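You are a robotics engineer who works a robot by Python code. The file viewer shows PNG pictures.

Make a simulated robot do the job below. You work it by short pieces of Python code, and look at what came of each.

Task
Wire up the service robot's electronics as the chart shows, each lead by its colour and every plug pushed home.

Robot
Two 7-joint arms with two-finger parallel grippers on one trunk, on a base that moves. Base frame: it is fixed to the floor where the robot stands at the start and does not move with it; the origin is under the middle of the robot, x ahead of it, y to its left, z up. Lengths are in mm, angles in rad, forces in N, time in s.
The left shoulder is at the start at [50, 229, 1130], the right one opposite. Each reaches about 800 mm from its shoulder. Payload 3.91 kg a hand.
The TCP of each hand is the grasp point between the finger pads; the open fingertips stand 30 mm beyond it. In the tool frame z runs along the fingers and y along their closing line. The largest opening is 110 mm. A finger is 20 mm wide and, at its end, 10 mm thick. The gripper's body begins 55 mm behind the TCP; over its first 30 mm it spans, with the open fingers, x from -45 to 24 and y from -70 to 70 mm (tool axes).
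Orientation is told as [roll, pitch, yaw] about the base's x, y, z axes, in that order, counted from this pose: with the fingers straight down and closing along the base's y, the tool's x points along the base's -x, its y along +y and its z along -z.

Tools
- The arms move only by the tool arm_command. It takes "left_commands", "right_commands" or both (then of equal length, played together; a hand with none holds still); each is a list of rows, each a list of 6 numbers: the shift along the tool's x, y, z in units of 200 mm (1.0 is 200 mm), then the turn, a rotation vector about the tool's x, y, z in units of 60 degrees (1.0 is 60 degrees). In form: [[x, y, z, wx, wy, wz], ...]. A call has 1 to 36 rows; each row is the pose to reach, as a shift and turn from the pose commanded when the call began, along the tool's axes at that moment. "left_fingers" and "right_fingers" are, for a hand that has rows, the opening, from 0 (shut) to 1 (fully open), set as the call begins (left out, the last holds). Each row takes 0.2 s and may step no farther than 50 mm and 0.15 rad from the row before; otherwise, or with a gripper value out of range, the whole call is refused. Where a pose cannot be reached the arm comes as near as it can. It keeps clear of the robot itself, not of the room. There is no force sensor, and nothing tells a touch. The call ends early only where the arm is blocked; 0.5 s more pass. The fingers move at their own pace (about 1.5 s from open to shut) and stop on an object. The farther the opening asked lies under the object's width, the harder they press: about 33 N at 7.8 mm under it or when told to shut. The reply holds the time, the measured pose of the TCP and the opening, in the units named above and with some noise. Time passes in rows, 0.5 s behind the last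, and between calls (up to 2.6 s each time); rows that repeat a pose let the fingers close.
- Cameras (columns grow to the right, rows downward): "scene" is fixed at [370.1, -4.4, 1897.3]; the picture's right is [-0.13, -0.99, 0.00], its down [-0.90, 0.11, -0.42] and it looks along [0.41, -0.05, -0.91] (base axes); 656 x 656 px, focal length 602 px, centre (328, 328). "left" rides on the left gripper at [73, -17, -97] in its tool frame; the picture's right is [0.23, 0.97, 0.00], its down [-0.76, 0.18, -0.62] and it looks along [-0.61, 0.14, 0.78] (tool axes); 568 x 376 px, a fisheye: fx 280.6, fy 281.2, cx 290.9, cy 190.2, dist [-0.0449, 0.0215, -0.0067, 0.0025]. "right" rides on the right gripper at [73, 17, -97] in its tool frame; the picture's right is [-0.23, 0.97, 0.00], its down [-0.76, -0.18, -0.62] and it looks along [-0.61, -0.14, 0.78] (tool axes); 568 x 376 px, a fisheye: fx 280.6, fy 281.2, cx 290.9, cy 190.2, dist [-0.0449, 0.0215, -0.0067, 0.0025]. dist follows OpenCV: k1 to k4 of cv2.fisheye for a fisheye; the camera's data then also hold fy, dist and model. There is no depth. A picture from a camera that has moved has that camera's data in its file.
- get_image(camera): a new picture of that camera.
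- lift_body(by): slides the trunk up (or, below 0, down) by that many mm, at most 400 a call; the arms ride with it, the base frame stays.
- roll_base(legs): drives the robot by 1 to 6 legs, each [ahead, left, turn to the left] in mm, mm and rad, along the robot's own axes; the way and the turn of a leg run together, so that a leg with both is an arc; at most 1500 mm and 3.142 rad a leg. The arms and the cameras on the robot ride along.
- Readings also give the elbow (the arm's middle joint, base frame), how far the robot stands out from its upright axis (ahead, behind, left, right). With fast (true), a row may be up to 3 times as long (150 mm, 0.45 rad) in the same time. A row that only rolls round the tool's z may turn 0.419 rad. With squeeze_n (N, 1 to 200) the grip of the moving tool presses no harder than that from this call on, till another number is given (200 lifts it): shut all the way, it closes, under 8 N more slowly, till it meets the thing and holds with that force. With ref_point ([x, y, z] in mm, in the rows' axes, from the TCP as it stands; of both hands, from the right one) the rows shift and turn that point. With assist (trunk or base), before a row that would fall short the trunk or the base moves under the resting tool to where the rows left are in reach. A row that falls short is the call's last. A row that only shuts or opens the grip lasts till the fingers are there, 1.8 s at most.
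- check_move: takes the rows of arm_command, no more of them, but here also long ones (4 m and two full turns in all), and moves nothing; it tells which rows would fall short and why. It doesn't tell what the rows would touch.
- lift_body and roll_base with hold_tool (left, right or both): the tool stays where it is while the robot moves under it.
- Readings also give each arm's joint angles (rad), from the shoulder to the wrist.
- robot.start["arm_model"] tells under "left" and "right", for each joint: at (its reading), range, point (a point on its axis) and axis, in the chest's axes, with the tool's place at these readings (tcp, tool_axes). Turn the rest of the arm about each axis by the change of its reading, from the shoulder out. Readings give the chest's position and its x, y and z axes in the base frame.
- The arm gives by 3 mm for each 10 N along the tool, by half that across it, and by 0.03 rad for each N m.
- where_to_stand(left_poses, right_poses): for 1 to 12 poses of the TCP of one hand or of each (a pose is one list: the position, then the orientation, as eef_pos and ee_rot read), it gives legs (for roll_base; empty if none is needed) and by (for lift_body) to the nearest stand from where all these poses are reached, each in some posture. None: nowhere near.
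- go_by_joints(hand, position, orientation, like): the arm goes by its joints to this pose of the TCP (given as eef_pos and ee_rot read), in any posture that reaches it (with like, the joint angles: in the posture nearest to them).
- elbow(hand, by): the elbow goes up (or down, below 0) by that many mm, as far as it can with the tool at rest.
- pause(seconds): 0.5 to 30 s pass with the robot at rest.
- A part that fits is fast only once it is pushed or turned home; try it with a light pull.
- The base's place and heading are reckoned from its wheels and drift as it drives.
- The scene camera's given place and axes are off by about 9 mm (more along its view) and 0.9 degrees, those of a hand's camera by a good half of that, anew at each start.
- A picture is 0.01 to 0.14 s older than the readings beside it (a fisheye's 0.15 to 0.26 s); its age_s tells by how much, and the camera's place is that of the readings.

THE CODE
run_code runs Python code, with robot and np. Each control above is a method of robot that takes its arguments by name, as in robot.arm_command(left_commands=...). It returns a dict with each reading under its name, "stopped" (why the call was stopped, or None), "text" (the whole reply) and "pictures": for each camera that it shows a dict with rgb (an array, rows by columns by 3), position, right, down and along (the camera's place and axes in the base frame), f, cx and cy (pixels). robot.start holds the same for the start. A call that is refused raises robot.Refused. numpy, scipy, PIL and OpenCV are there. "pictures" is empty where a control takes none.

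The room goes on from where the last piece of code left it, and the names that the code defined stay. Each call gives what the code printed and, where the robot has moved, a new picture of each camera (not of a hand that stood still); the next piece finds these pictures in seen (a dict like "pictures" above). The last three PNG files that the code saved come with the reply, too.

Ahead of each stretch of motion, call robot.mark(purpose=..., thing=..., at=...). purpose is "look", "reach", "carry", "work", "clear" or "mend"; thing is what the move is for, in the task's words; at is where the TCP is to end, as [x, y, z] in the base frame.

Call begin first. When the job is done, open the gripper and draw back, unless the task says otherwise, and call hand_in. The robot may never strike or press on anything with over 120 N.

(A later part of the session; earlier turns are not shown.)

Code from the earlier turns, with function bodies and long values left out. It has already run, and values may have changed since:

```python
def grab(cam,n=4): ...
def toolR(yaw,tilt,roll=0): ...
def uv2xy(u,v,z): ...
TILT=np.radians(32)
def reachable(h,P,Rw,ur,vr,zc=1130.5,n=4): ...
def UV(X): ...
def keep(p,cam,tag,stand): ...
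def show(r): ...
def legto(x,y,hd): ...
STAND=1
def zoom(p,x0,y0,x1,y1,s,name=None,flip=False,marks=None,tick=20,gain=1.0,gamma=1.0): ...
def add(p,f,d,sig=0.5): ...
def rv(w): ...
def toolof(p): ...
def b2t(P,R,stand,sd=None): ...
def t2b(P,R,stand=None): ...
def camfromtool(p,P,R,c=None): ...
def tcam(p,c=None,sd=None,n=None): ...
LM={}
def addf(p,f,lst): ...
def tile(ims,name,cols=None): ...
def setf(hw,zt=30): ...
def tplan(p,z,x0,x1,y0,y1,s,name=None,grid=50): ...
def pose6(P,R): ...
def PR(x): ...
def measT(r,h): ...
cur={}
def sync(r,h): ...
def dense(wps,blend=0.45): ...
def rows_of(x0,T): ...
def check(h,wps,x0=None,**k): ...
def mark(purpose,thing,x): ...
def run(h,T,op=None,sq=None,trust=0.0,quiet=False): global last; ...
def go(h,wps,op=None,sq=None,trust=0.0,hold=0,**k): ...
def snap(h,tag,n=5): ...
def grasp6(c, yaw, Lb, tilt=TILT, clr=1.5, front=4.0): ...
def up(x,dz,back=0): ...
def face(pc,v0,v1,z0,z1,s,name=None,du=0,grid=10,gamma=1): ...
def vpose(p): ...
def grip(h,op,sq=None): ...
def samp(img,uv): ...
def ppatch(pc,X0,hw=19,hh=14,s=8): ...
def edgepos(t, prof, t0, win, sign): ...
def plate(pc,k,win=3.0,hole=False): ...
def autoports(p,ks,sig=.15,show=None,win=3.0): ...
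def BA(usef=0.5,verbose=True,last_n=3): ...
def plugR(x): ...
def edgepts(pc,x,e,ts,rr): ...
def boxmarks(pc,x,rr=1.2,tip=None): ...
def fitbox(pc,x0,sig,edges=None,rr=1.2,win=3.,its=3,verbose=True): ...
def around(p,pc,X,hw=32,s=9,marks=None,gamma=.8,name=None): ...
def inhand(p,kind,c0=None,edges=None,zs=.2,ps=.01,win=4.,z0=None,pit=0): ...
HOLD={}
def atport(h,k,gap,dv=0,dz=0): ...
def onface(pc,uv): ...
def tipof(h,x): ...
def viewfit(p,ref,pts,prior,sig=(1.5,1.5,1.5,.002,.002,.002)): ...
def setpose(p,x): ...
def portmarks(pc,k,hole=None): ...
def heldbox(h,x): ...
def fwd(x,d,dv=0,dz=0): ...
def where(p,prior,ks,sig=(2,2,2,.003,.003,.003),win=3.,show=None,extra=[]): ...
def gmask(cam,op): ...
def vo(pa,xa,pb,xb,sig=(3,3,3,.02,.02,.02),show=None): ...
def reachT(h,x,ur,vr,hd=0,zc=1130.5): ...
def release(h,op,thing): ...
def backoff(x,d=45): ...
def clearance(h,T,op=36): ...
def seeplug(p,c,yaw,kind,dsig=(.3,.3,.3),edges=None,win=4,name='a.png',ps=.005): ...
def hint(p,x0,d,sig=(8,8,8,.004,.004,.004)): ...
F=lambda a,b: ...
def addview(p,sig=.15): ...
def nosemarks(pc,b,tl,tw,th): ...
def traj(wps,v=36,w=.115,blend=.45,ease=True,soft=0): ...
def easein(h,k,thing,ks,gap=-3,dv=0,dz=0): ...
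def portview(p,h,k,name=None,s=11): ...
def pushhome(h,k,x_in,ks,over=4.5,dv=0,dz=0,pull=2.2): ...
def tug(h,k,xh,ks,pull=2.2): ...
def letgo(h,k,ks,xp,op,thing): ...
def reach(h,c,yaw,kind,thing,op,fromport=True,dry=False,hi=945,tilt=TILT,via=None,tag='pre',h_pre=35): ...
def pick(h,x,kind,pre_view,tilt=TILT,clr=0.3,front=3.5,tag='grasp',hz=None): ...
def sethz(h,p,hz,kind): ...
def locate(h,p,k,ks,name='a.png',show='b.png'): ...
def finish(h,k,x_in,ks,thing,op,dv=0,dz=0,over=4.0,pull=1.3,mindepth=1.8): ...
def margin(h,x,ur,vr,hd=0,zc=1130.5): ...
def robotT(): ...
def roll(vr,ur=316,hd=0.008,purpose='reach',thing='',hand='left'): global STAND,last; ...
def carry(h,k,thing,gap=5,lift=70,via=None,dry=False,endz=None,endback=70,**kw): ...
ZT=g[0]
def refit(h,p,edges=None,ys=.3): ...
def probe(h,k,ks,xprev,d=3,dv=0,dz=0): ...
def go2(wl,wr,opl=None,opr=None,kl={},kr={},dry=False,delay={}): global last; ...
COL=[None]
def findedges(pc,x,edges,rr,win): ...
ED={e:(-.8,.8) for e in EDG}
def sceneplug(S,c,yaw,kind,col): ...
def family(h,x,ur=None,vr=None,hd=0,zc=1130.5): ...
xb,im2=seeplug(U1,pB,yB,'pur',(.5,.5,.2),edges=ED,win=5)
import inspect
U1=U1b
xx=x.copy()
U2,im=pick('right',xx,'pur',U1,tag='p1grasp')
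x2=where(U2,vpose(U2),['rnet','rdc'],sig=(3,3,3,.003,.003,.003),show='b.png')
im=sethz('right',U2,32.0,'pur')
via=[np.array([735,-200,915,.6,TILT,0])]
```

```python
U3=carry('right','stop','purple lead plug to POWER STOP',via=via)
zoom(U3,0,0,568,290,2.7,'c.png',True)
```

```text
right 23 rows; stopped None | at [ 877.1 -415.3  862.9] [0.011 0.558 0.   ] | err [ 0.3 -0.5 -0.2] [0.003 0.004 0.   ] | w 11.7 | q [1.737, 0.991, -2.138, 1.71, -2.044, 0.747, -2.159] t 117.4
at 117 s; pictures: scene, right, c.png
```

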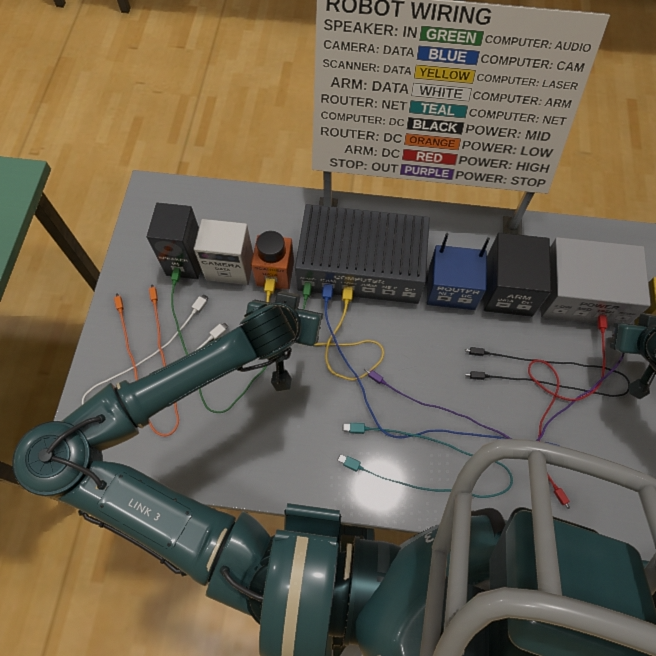

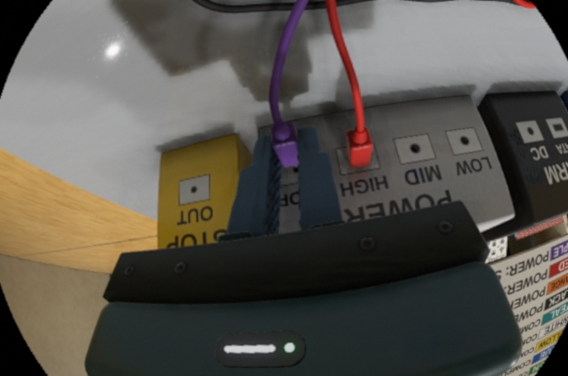

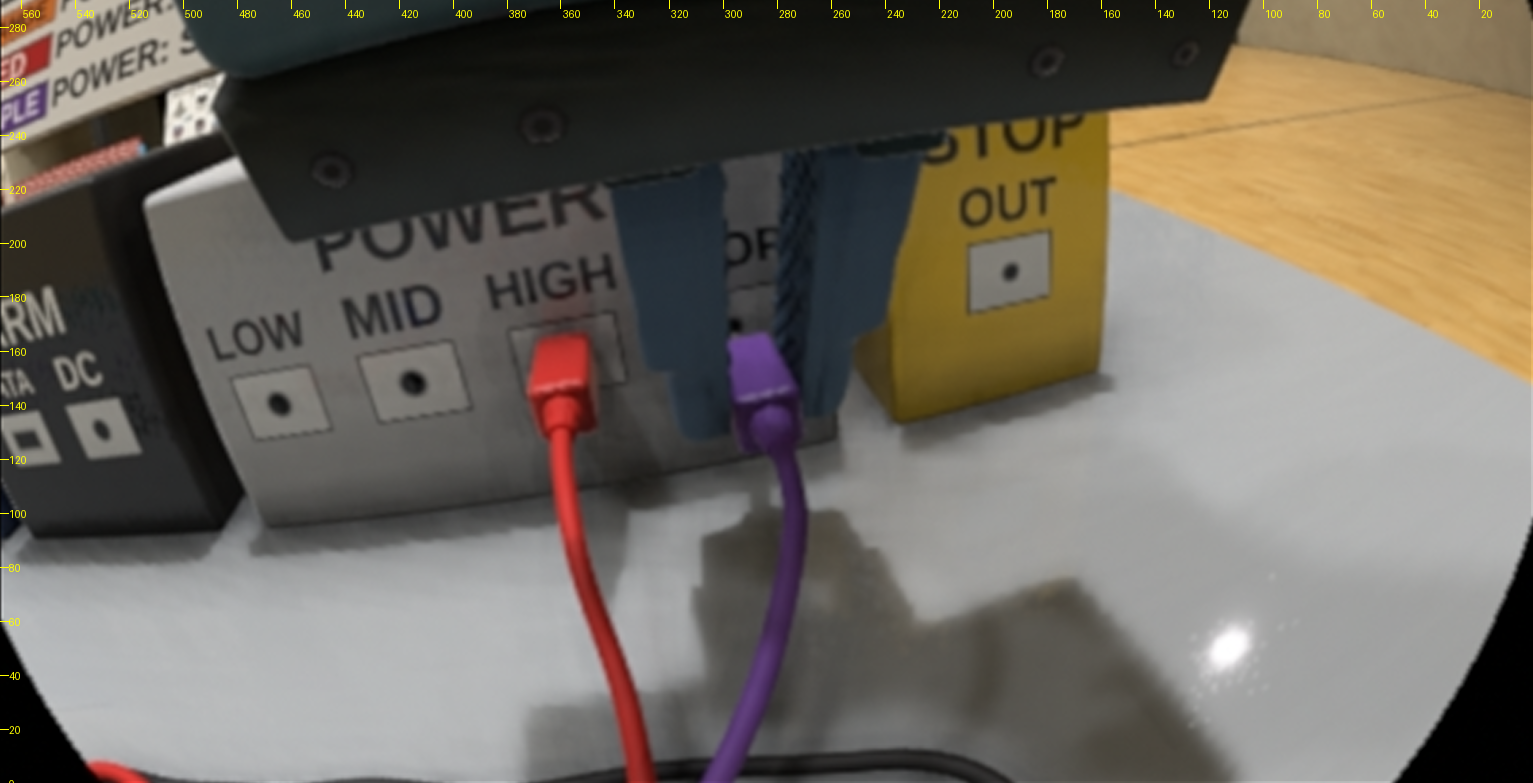

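```python
KS=['low*','mid*','out*','adc']
xl=locate('right',U3,'stop',KS)
H2,im=refit('right',U3); im.save('c.png')
```

```text
stop_port [ 876.96 -414.18  862.16] [0.0132 0.5582 0.0012] d [0.57 1.59 0.76] low(6.1x6.1 e-0.0,-0.0) mid(6.2x6.2 e0.0,0.0) out(4.3x4.2 e-0.0,-0.0) adc(25.8x18.3 e0.0,-0.0)
stop_port [ 876.97 -414.19  862.16] [0.0133 0.5582 0.0012] d [ 0.01 -0.01 -0.  ] low(6.1x6.1 e-0.0,-0.0) mid(6.2x6.2 e0.0,0.0) out(4.3x4.2 e-0.0,-0.0) adc(25.8x18.3 e0.0,-0.0)
tip-port [-4.74  0.79 -0.74]
box [ 892.31 -414.14  836.24] [0.013 0.021 0.001] [28.03 12.8  12.07] | res ft:-0.0 ft:-0.7 rt:-0.2 rt:0.0 Rt:-0.1 Rt:0.0 rR:0.1 rR:0.0 rb:0.4 rb:0.2
in tool [ 0.72 -0.19 30.12] was [ 0.71 -0.25 30.13] pitch to tool 30.76
at 117 s; pictures: b.png, a.png, c.png
```

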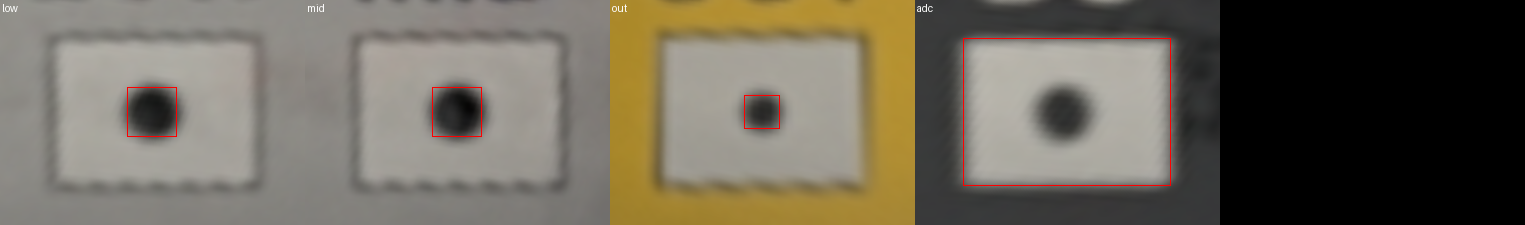

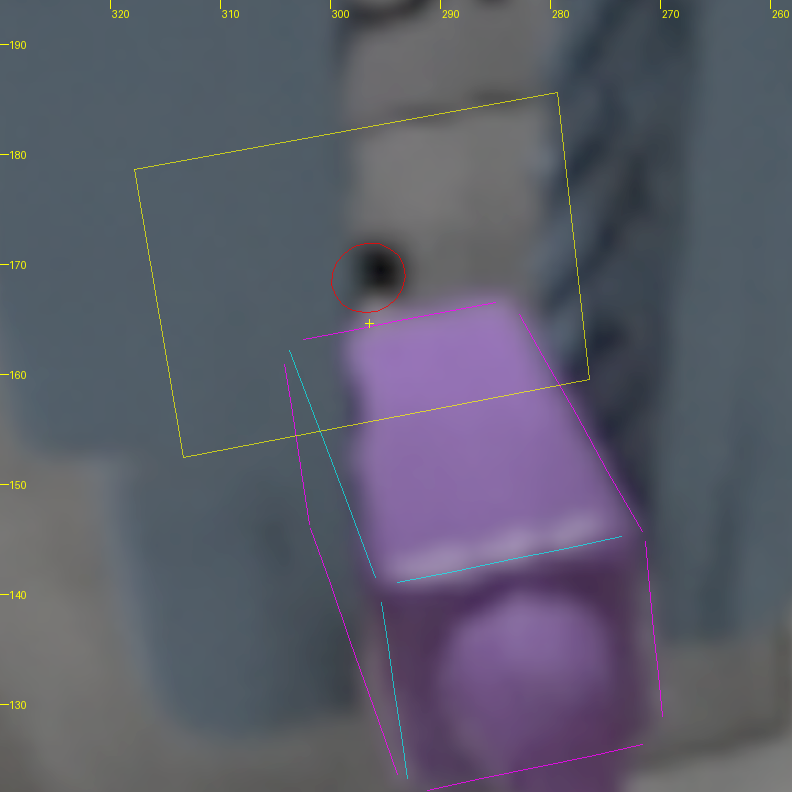

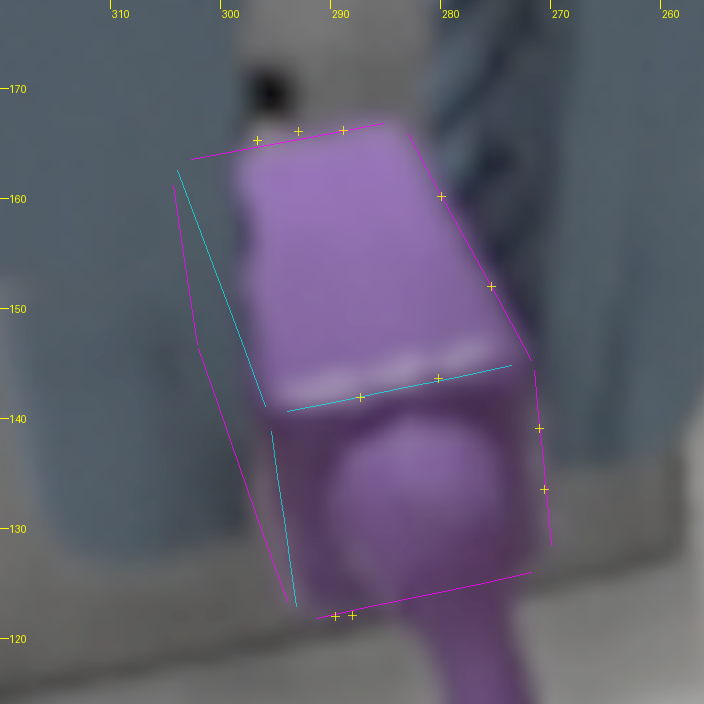

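```python
U4,xi=easein('right','stop','purple lead plug into POWER STOP',KS,dv=-.15,dz=0)
portview(U4,'right','stop','a.png')
```

```text
right 6 rows; stopped None | at [ 883.4 -413.7  864.3] [0.006 0.548 0.002] | err [-1.4  1.2  1.2] [-0.002 -0.006  0.002] | w 11.7 | q [1.735, 0.967, -2.131, 1.67, -2.0, 0.752, -2.187] t 118.7
stop_in [ 884.27 -414.42  863.52] [0.0046 0.5509 0.0011] d [ 0.17 -0.18 -0.17] low(6.2x6.2 e-0.0,-0.0) mid(6.4x6.2 e0.0,0.0) out(4.3x4.2 e-0.0,-0.0) adc(25.8x18.2 e0.0,-0.0)
tip-port [2.37 0.19 0.31] off aim [-0.552  0.405  0.436 -0.003 -0.003  0.001]
at 119 s; pictures: scene, right, a.png
```

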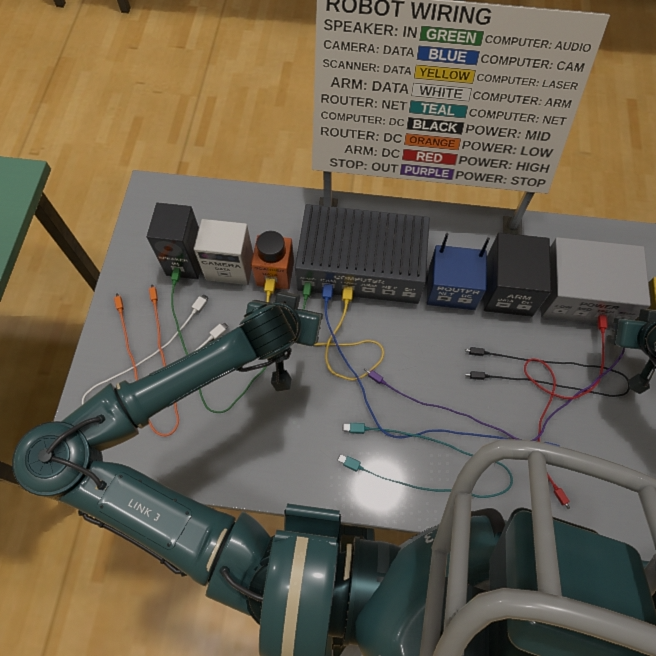

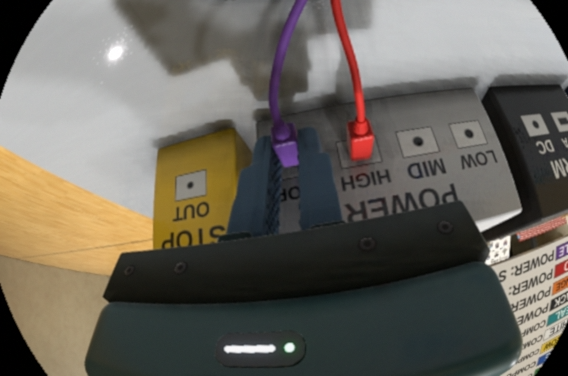

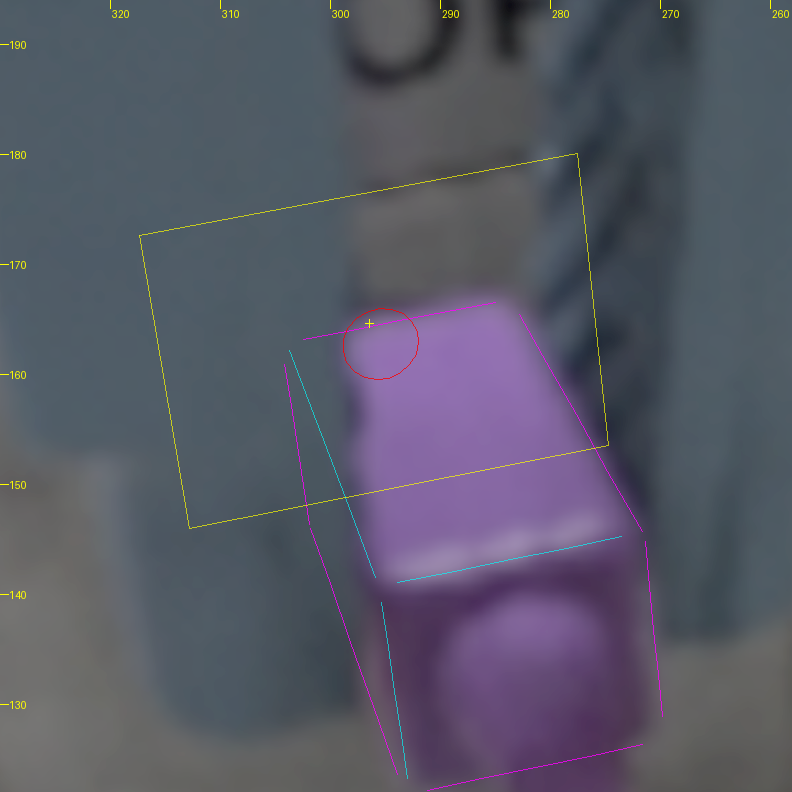

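```python
ok=finish('right','stop',xi,KS,'purple lead plug in POWER STOP',26)
print(ok)
```

```text
right 6 rows; stopped None | at [ 895.4 -415.2  864.1] [-0.001  0.543 -0.002] | err [-2.9 -0.5  1. ] [-0.009 -0.011 -0.002] | w 11.7 | q [1.726, 0.935, -2.124, 1.62, -1.962, 0.749, -2.218] t 120.2
stop_home [ 894.11 -414.27  863.53] [0.0026 0.5538 0.0002] d [-0.21  0.49  0.45] low(6.4x6.3 e-0.0,0.0) mid(6.4x6.2 e0.0,0.0) out(4.3x4.2 e-0.0,-0.0) adc(25.7x18.1 e-0.0,-0.0)
HOME tip-port [12.29  0.24  0.45] held back [ 4.21  -0.465 -0.453  0.005 -0.    -0.   ]
right 4 rows; stopped None | at [ 895.2 -415.2  863.8] [ 0.001  0.554 -0.002] | err [ 2.4 -0.4  0.7] [-0.007  0.    -0.002] | w 11.7 | q [1.724, 0.942, -2.122, 1.634, -1.988, 0.747, -2.196] t 121.1
stop_pull [ 894.2  -414.12  863.45] [ 0.0008  0.5538 -0.0018] d [ 0.09  0.14 -0.08] low(6.4x6.3 e-0.0,0.0) mid(6.5x6.2 e0.0,0.0) out(4.3x4.2 e-0.0,-0.0) adc(25.7x18.2 e0.0,-0.0)
PULL tip-port [12.38  0.26  0.37] moved [ 0.09  0.02 -0.08] cmd-actual [-1.388 -0.647 -0.373  0.006  0.     0.002]
right 1 rows; stopped None | at [ 894.5 -415.1  864.2] [ 0.003  0.553 -0.002] | err [ 1.7 -0.4  1.1] [-0.005 -0.001 -0.002] | w 25.8 | q [1.724, 0.946, -2.122, 1.639, -1.991, 0.745, -2.197] t 121.7
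stop_free [ 892.99 -413.29  863.43] [ 0.0086  0.5539 -0.0016] d [0.18 1.48 0.35] low(6.3x6.3 e-0.0,0.0) mid(6.3x6.2 e0.0,0.0) out(4.3x4.3 e-0.0,-0.0) adc(25.7x18.2 e0.0,-0.0)
sprang [-1.206  0.832 -0.019  0.008  0.     0.   ]
True
at 122 s; pictures: scene, right, a.png
```

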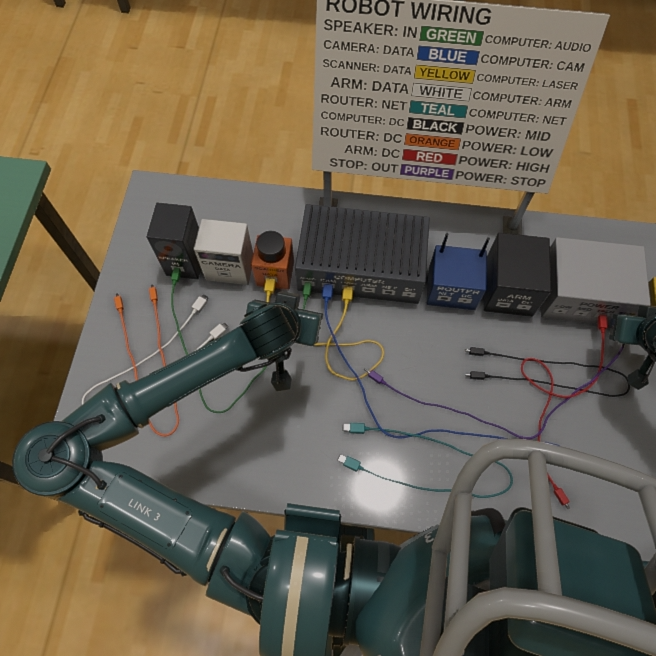

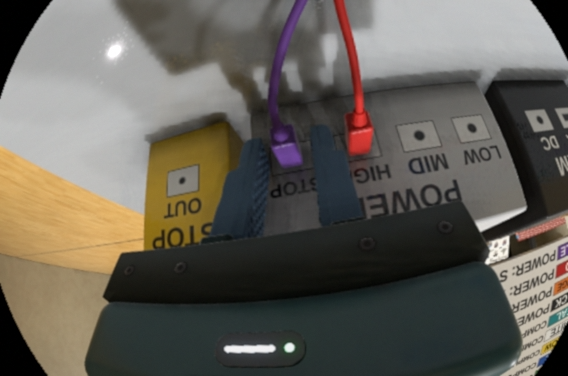

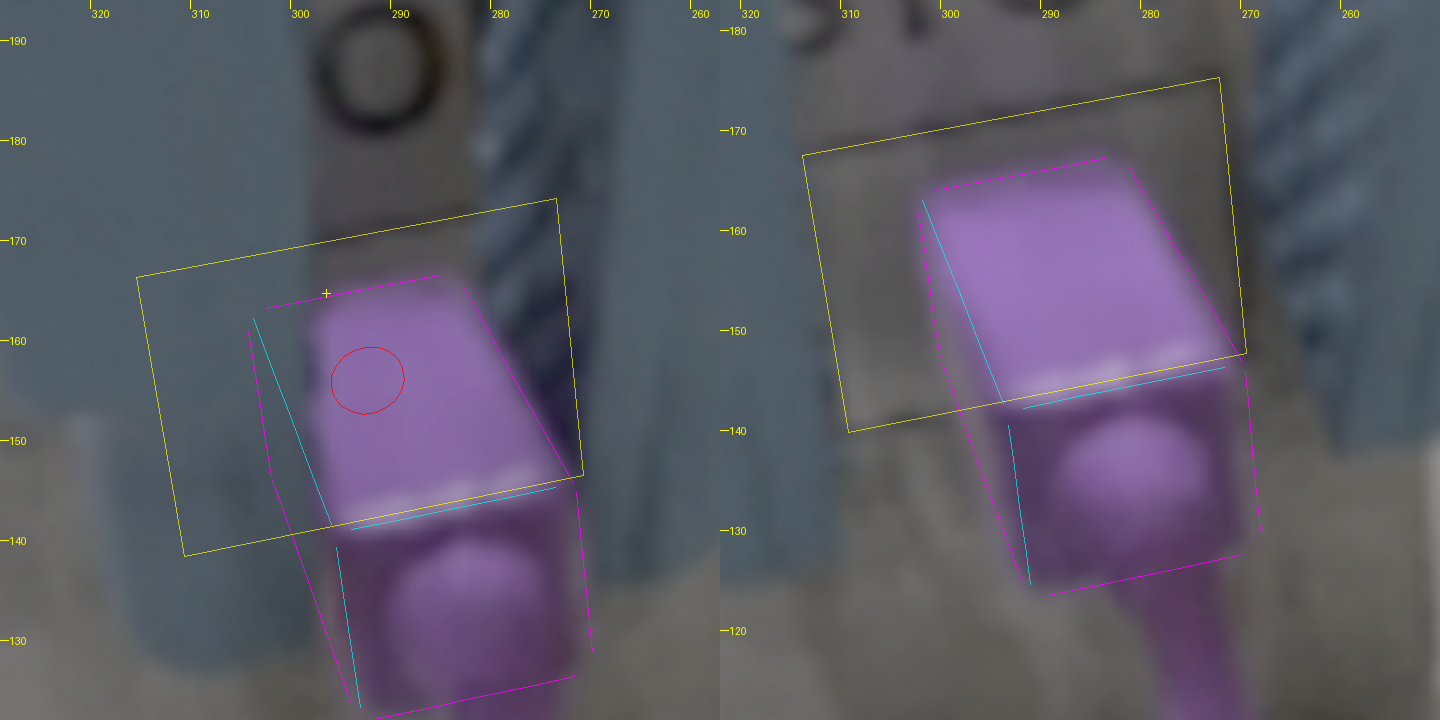

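```python
S=keep(grab('scene',6),'scene','S',STAND)
tplan(S,ZT+5,520,940,-480,220,2,'a.png',50)
cB,yB=sceneplug(S,(751,48),np.radians(61),'pur','pur'); print(cB,np.degrees(yB),xb)
reach('right',cB,yB,'pur','purple lead plug',29,dry=True)
G=grasp6(cB,yB,28); print(margin('right',G,*robotT()))
```

```text
[751.65814089  45.80513739] 59.69668889452213 [750.87093797  51.26995131 804.28289847   1.10371467  -0.00026544  -0.00030229  27.65466017  12.48738808  11.76195957]
20 rows: every row is in reach
to faces [ 15  31  47  59  68  76  83  91  99 107 115 124 132 140 146 113 113 113 113 113] | body over table 86 | tips [ 45  66  85  96 101 105 108 110 110 108 105 100  94  84  66  48  38  37  37  36]
0.4(444)
at 122 s; pictures: scene, a.png
```

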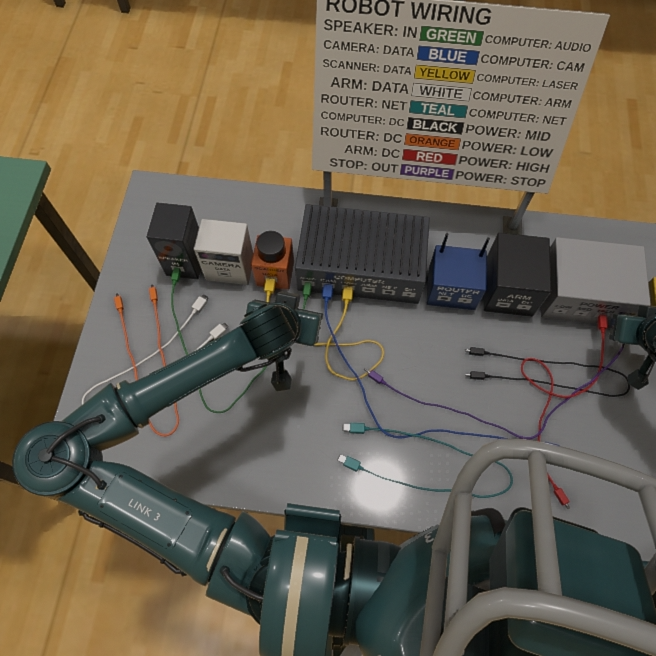

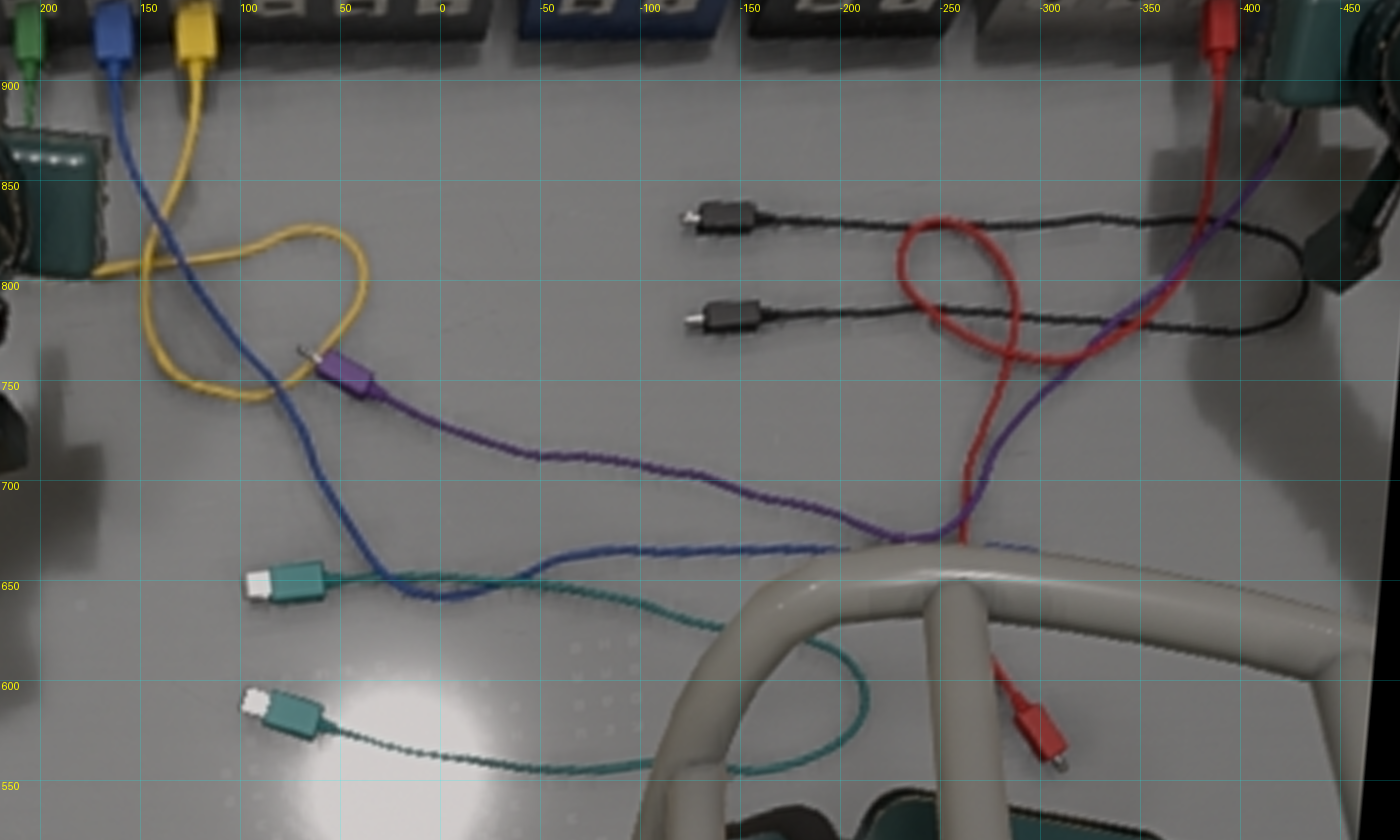

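```python
V1=reach('right',cB,yB,'pur','second purple plug',29,tag='p2pre')
COL[0]='pur'
xw=where(V1,vpose(V1),['cdc','rnet','cnet'],sig=(3,3,3,.004,.004,.004),show='b.png')
x,im=seeplug(V1,cB,yB,'pur',edges=ED)
im.save('a.png'); zoom(V1,0,0,568,290,2.7,'c.png',True)
```

```text
right 20 rows; stopped None | at [742.3  24.7 866.5] [ 1.034  0.558 -0.001] | err [ 1.9 -1.7  0.9] [-0.008 -0.001 -0.001] | w 28.8 | q [1.658, 0.105, -1.981, 1.728, -1.986, 0.724, -2.311] t 125.9
p2pre [742.45  25.14 864.36] [ 1.0379  0.5555 -0.0014] d [-0.1  -1.01 -0.64] cdc(25.2x18.5 e-0.0,0.0) rnet(25.7x18.6 e0.0,0.0) cnet(25.1x18.4 e0.0,-0.0)
box [751.16  46.92 804.22] [ 1.029 -0.001 -0.002] [27.8  12.3  11.73] | res ft:0.1 ft:0.2 rt:-0.1 rt:0.2 rb:-0.2 rb:-0.2 lt:2.2 lt:1.6 Rt:-0.9 Rt:0.0 lb:-1.3 lb:-1.5 rl:-0.4 rl:-0.1 rR:1.5 rR:0.6 fl:-0.2 fl:0.6
at 126 s; pictures: scene, right, b.png, a.png, c.png
```

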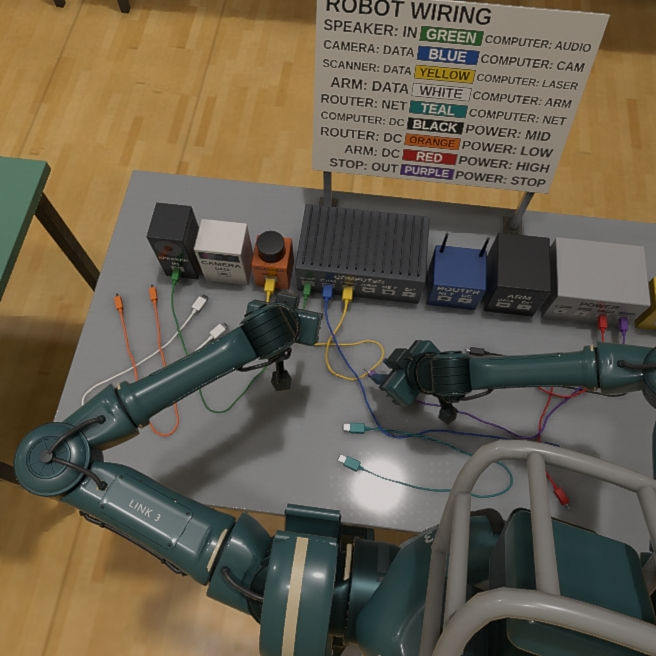

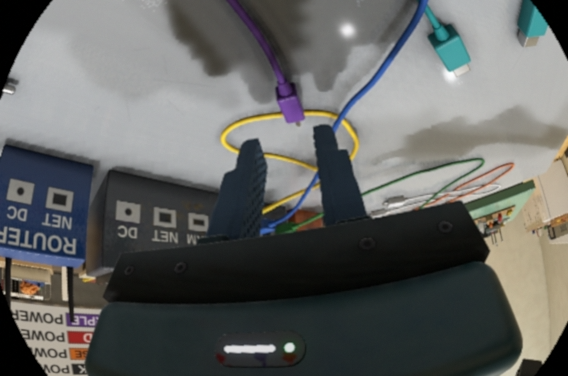

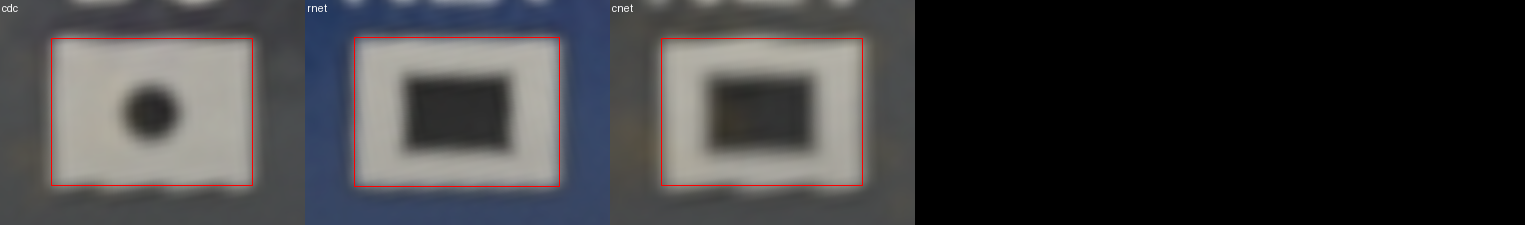

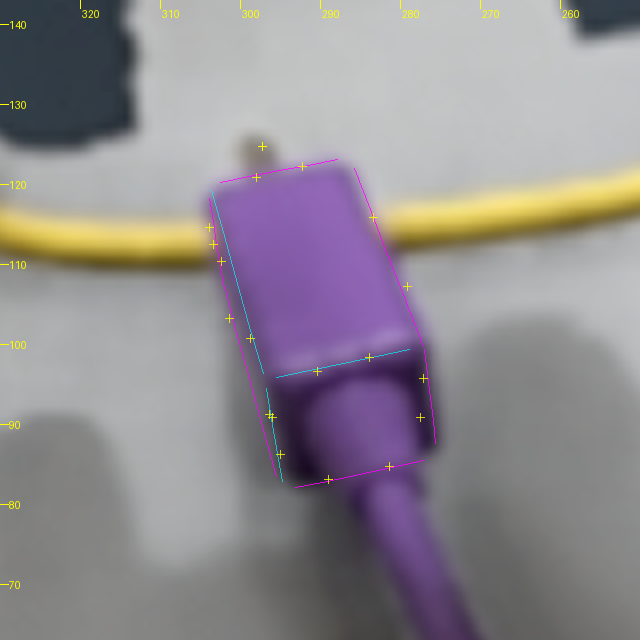

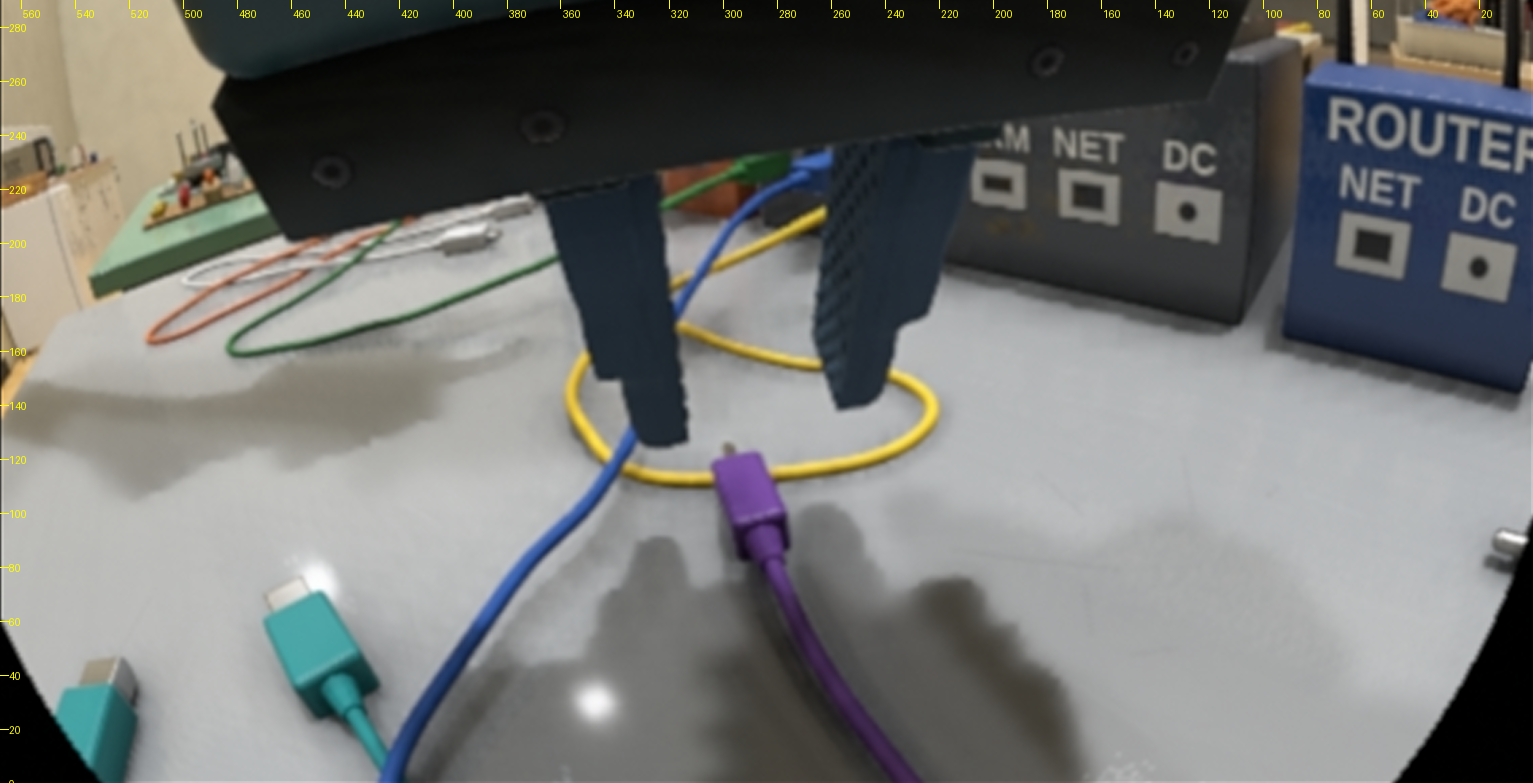

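```python
V2,im=pick('right',x,'pur',V1,tag='p2grasp')
x2=where(V2,vpose(V2),['rnet','rdc'],sig=(3,3,3,.003,.003,.003)); print(x2[2]-ZT)
im=sethz('right',V2,32.0,'pur')
im.save('a.png'); zoom(V2,0,0,568,290,2.7,'c.png',True)
```

```text
right 5 rows; stopped None | at [742.6  33.1 830.6] [ 1.026  0.56  -0.001] | err [-1.4 -1.9  1.2] [-0.003  0.001 -0.001] | w 28.7 | q [1.578, 0.059, -2.014, 1.653, -2.063, 0.7, -2.279] t 127.2
right 1 rows; stopped None | at [743.7  36.5 830.7] [ 1.028  0.56  -0.001] | err [-0.3  1.4  1.3] [-0.001  0.001 -0.001] | w 12.0 | q [1.578, 0.056, -2.014, 1.651, -2.061, 0.7, -2.279] t 128.0
z readings over table [32.3 32.4 32.1] aim 31.0
box [751.62  47.37 804.3 ] [ 1.028 -0.002 -0.001] [27.96 12.85 12.  ] | res ft:0.2 ft:-0.1 rt:0.0 rt:-0.2 Rt:0.1 Rt:-0.8 rl:-0.2 rl:0.4 rR:0.1 rR:0.2
in tool [ 1.19 -0.14 29.29] axis [-0.847 -0.     0.531] pitch to tool 32.11
height used 31.46
code20:19: RuntimeWarning: invalid value encountered in scalar divide
  w=d[a:b+1]-.5*d[i]; return (t[a:b+1]*w).sum()/w.sum(),d[i]
Traceback (most recent call last):
  File "code102", line 2, in <module>
    x2=where(V2,vpose(V2),['rnet','rdc'],sig=(3,3,3,.003,.003,.003)); print(x2[2]-ZT)
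  File "code30", line 9, in where
    x,e=viewfit(p,None,pts,np.array(prior,float),sig)
        ~~~~~~~^^^^^^^^^^^^^^^^^^^^^^^^^^^^^^^^^^^^^^
  File "code27", line 10, in viewfit
    s=least_squares(res,prior,loss='soft_l1',f_scale=2,x_scale=np.array(sig));
ValueError: Residuals are not finite in the initial point.
at 128 s; pictures: scene, right
```

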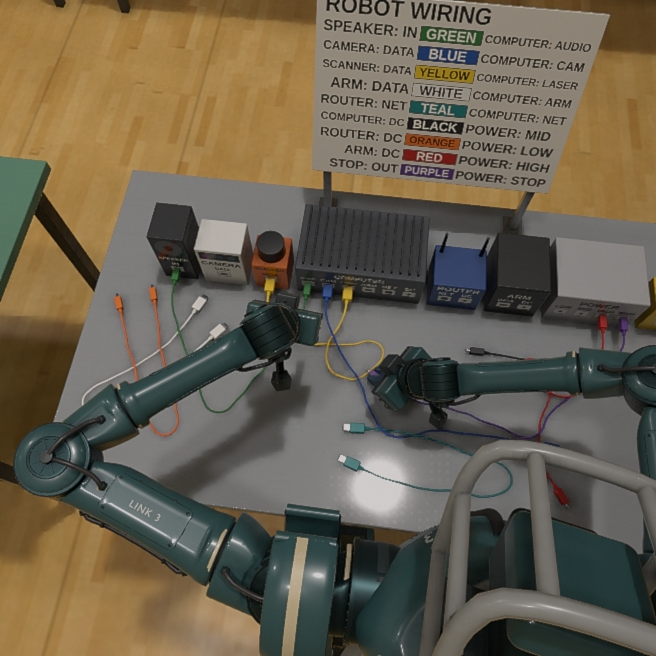

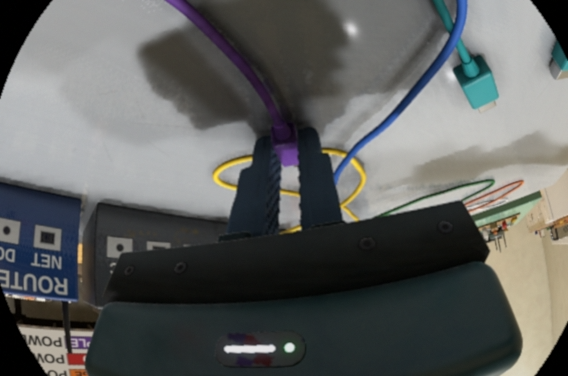

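```python
im=sethz('right',V2,32.3,'pur'); HOLD['right']['c'][1]=-.45
im.save('a.png')
via=[np.array([715,-220,925,.5,TILT,0])]
carry('right','out','purple lead plug',via=via,dry=True)
T=atport('right','out',-12.5); print(T, margin('right',T,*robotT()))
```

```text
box [752.68  48.58 804.33] [ 1.028 -0.    -0.001] [27.98 12.92 12.  ] | res ft:0.1 ft:-0.1 rt:0.1 rt:-0.2 Rt:0.1 Rt:-0.7 rl:-0.0 rl:0.5 rR:0.1 rR:0.1
in tool [ 0.27 -0.42 30.82] axis [-0.848 -0.     0.529] pitch to tool 31.97
27 rows: every row is in reach
to faces [110 111 114 154 157 160 164 167 169 168 165 160 153 145 136 126 116 106  94  76  55  37  28  24  23  23  23] | body over table 62 | tips [13 38 62 72 78 81 84 87 90 91 91 91 89 87 84 82 79 75 70 59 41 34 34 34 34 34 34]
[ 894.0686346  -489.64649102  863.37262431    0.00717873    0.55792319    0.        ] 0.4(468)
at 128 s; pictures: scene, a.png
```

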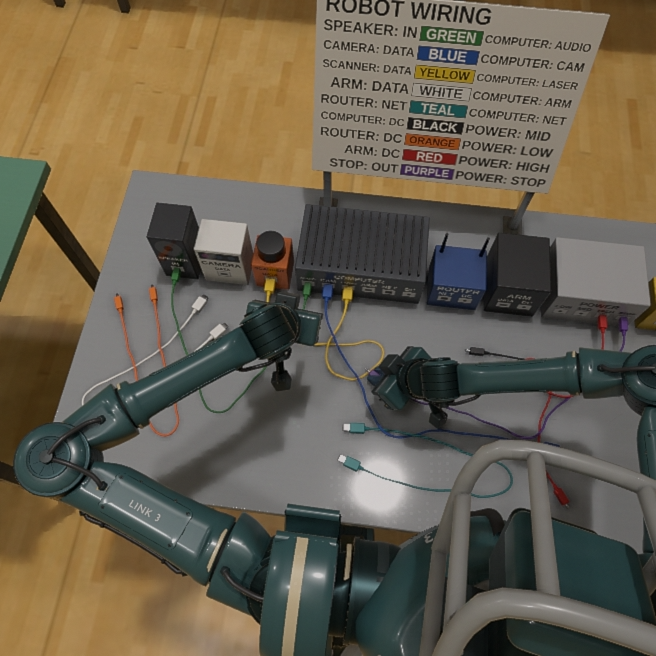

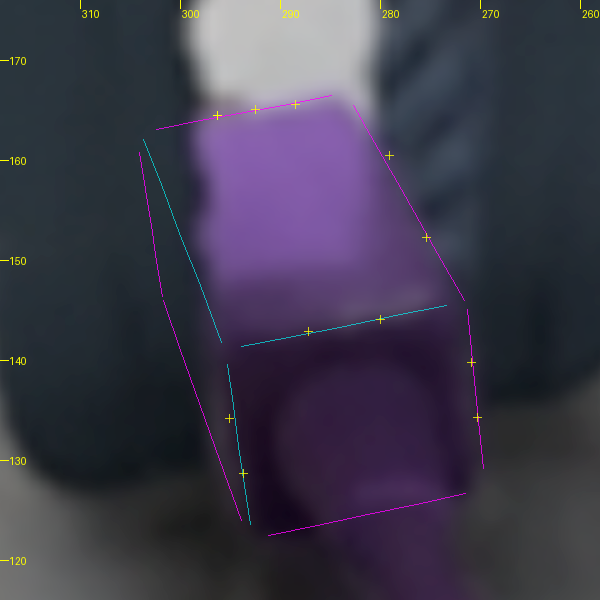

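```python
via=[np.array([775,-130,935,.55,TILT,0]),np.array([795,-340,930,.2,TILT,0])]
V3=carry('right','out','second purple plug to STOP OUT',via=via)
zoom(V3,0,0,568,290,2.7,'c.png',True)
```

```text
right 27 rows; stopped None | at [ 877.4 -489.2  861.8] [ 0.01   0.561 -0.001] | err [ 0.9  0.6 -1.6] [ 0.003  0.003 -0.001] | w 11.9 | q [1.7, 1.121, -2.093, 1.606, -1.904, 0.686, -2.452] t 133.6
at 134 s; pictures: scene, right, c.png
```

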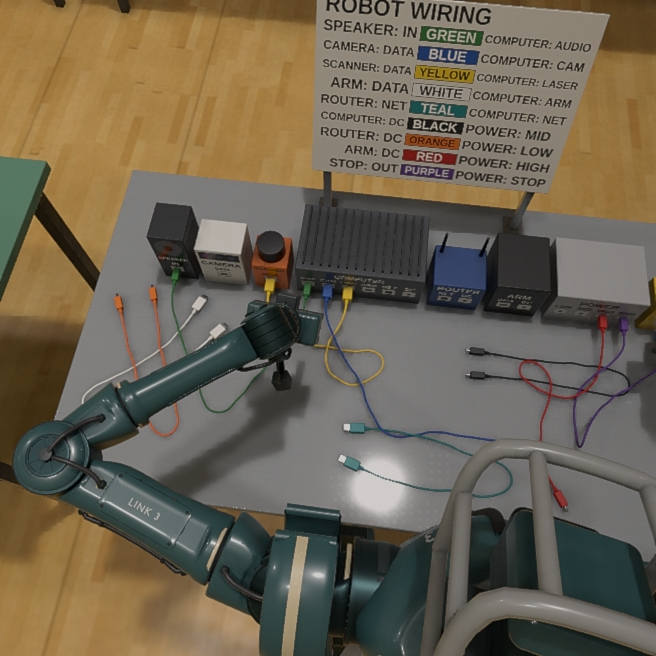

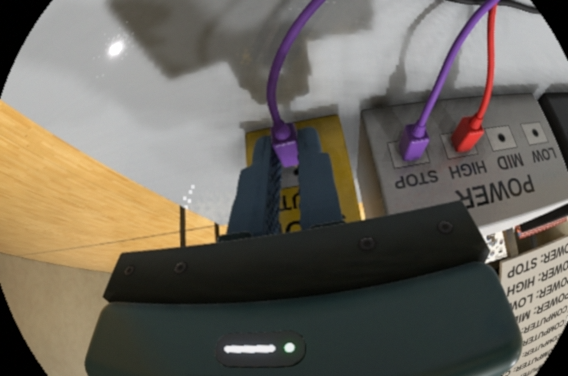

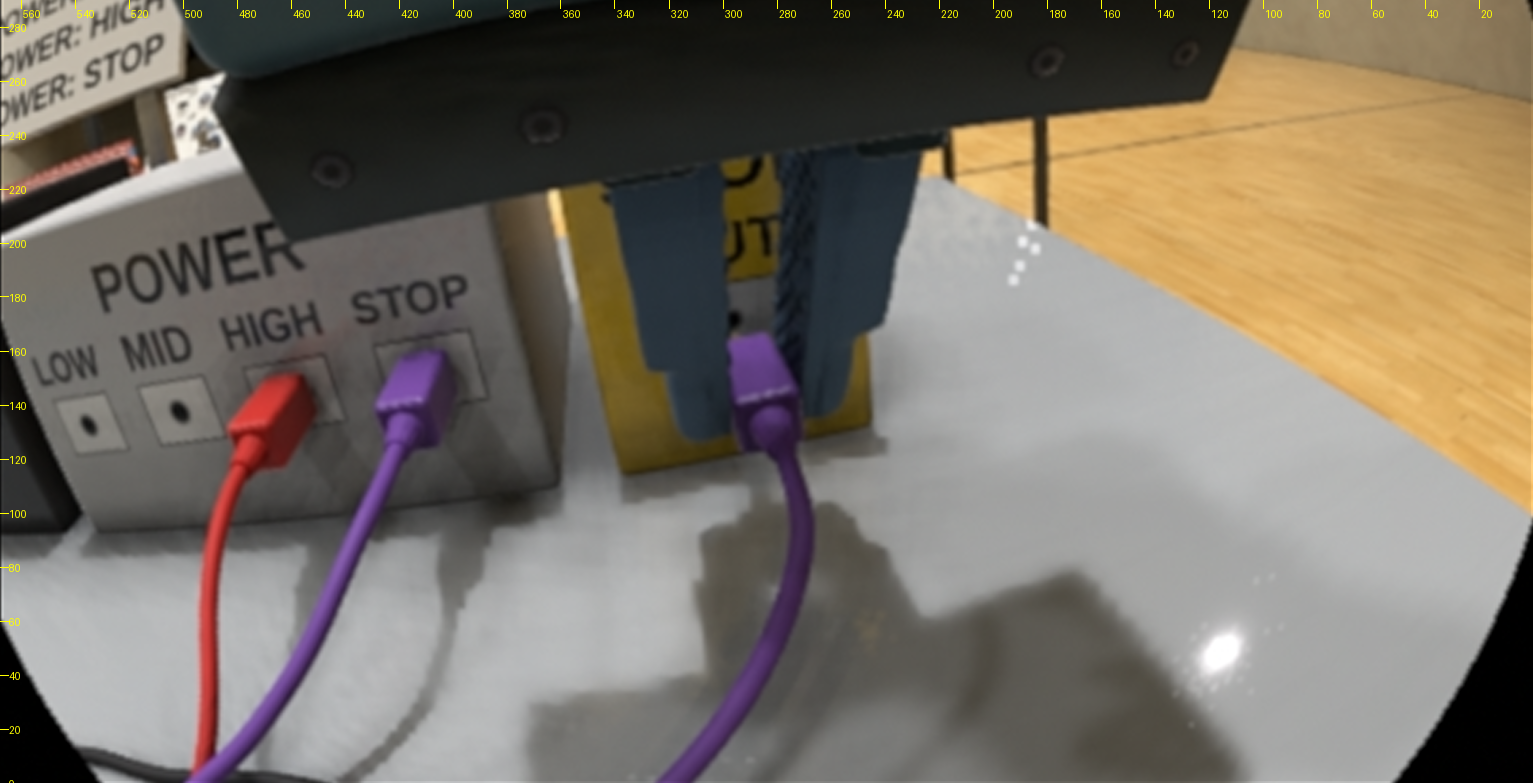

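```python
im1=zoom(U3,150,125,250,215,9,None,True); im2=zoom(V3,235,105,365,195,7,None,True)
print(type(im1))
zoom(U3,150,125,250,215,9,'a.png',True); zoom(V3,235,105,365,195,9,'b.png',True)
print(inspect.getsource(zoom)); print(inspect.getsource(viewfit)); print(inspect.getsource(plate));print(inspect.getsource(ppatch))
```

```text
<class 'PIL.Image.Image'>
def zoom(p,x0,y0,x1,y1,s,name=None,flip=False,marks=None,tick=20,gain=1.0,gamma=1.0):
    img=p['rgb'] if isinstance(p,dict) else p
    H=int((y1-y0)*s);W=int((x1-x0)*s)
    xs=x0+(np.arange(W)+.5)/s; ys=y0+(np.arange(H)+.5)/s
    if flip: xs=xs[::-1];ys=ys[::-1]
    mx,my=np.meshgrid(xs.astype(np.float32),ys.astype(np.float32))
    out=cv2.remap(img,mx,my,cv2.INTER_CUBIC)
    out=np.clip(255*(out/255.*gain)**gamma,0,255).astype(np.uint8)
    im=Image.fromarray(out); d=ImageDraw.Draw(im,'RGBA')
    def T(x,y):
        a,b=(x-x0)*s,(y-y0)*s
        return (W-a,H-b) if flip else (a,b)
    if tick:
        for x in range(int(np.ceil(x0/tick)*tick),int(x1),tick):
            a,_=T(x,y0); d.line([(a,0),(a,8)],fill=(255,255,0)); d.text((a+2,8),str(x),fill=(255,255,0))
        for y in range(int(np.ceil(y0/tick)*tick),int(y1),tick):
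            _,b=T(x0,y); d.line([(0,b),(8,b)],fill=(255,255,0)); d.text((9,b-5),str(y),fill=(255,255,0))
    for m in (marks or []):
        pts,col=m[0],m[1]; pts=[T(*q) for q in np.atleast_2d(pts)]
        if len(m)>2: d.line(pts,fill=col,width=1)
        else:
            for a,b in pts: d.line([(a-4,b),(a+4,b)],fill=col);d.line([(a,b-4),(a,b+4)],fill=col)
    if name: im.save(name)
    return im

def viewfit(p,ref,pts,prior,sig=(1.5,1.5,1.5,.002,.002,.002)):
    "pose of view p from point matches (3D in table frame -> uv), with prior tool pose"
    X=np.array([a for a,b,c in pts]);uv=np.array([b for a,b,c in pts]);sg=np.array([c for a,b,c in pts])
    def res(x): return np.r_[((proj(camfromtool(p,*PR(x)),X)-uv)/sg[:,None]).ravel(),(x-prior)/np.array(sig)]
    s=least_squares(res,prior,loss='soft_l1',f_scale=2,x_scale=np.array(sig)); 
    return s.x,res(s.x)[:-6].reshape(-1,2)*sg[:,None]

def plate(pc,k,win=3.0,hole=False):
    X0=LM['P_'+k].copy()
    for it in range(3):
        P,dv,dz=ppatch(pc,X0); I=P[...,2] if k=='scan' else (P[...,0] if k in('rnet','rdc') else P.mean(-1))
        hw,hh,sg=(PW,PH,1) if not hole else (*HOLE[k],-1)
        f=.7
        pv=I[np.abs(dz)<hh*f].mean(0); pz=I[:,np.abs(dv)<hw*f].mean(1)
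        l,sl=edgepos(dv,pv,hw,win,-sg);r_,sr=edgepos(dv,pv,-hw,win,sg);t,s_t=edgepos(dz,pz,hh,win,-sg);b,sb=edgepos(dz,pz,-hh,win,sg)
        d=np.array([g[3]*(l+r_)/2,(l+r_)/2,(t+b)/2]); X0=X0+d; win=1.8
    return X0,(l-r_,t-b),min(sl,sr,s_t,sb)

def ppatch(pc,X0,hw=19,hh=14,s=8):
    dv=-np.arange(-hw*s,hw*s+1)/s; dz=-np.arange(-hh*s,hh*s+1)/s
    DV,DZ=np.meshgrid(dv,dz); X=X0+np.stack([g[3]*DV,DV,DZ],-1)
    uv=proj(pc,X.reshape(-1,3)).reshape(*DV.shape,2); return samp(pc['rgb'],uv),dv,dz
at 134 s; pictures: a.png, b.png
```

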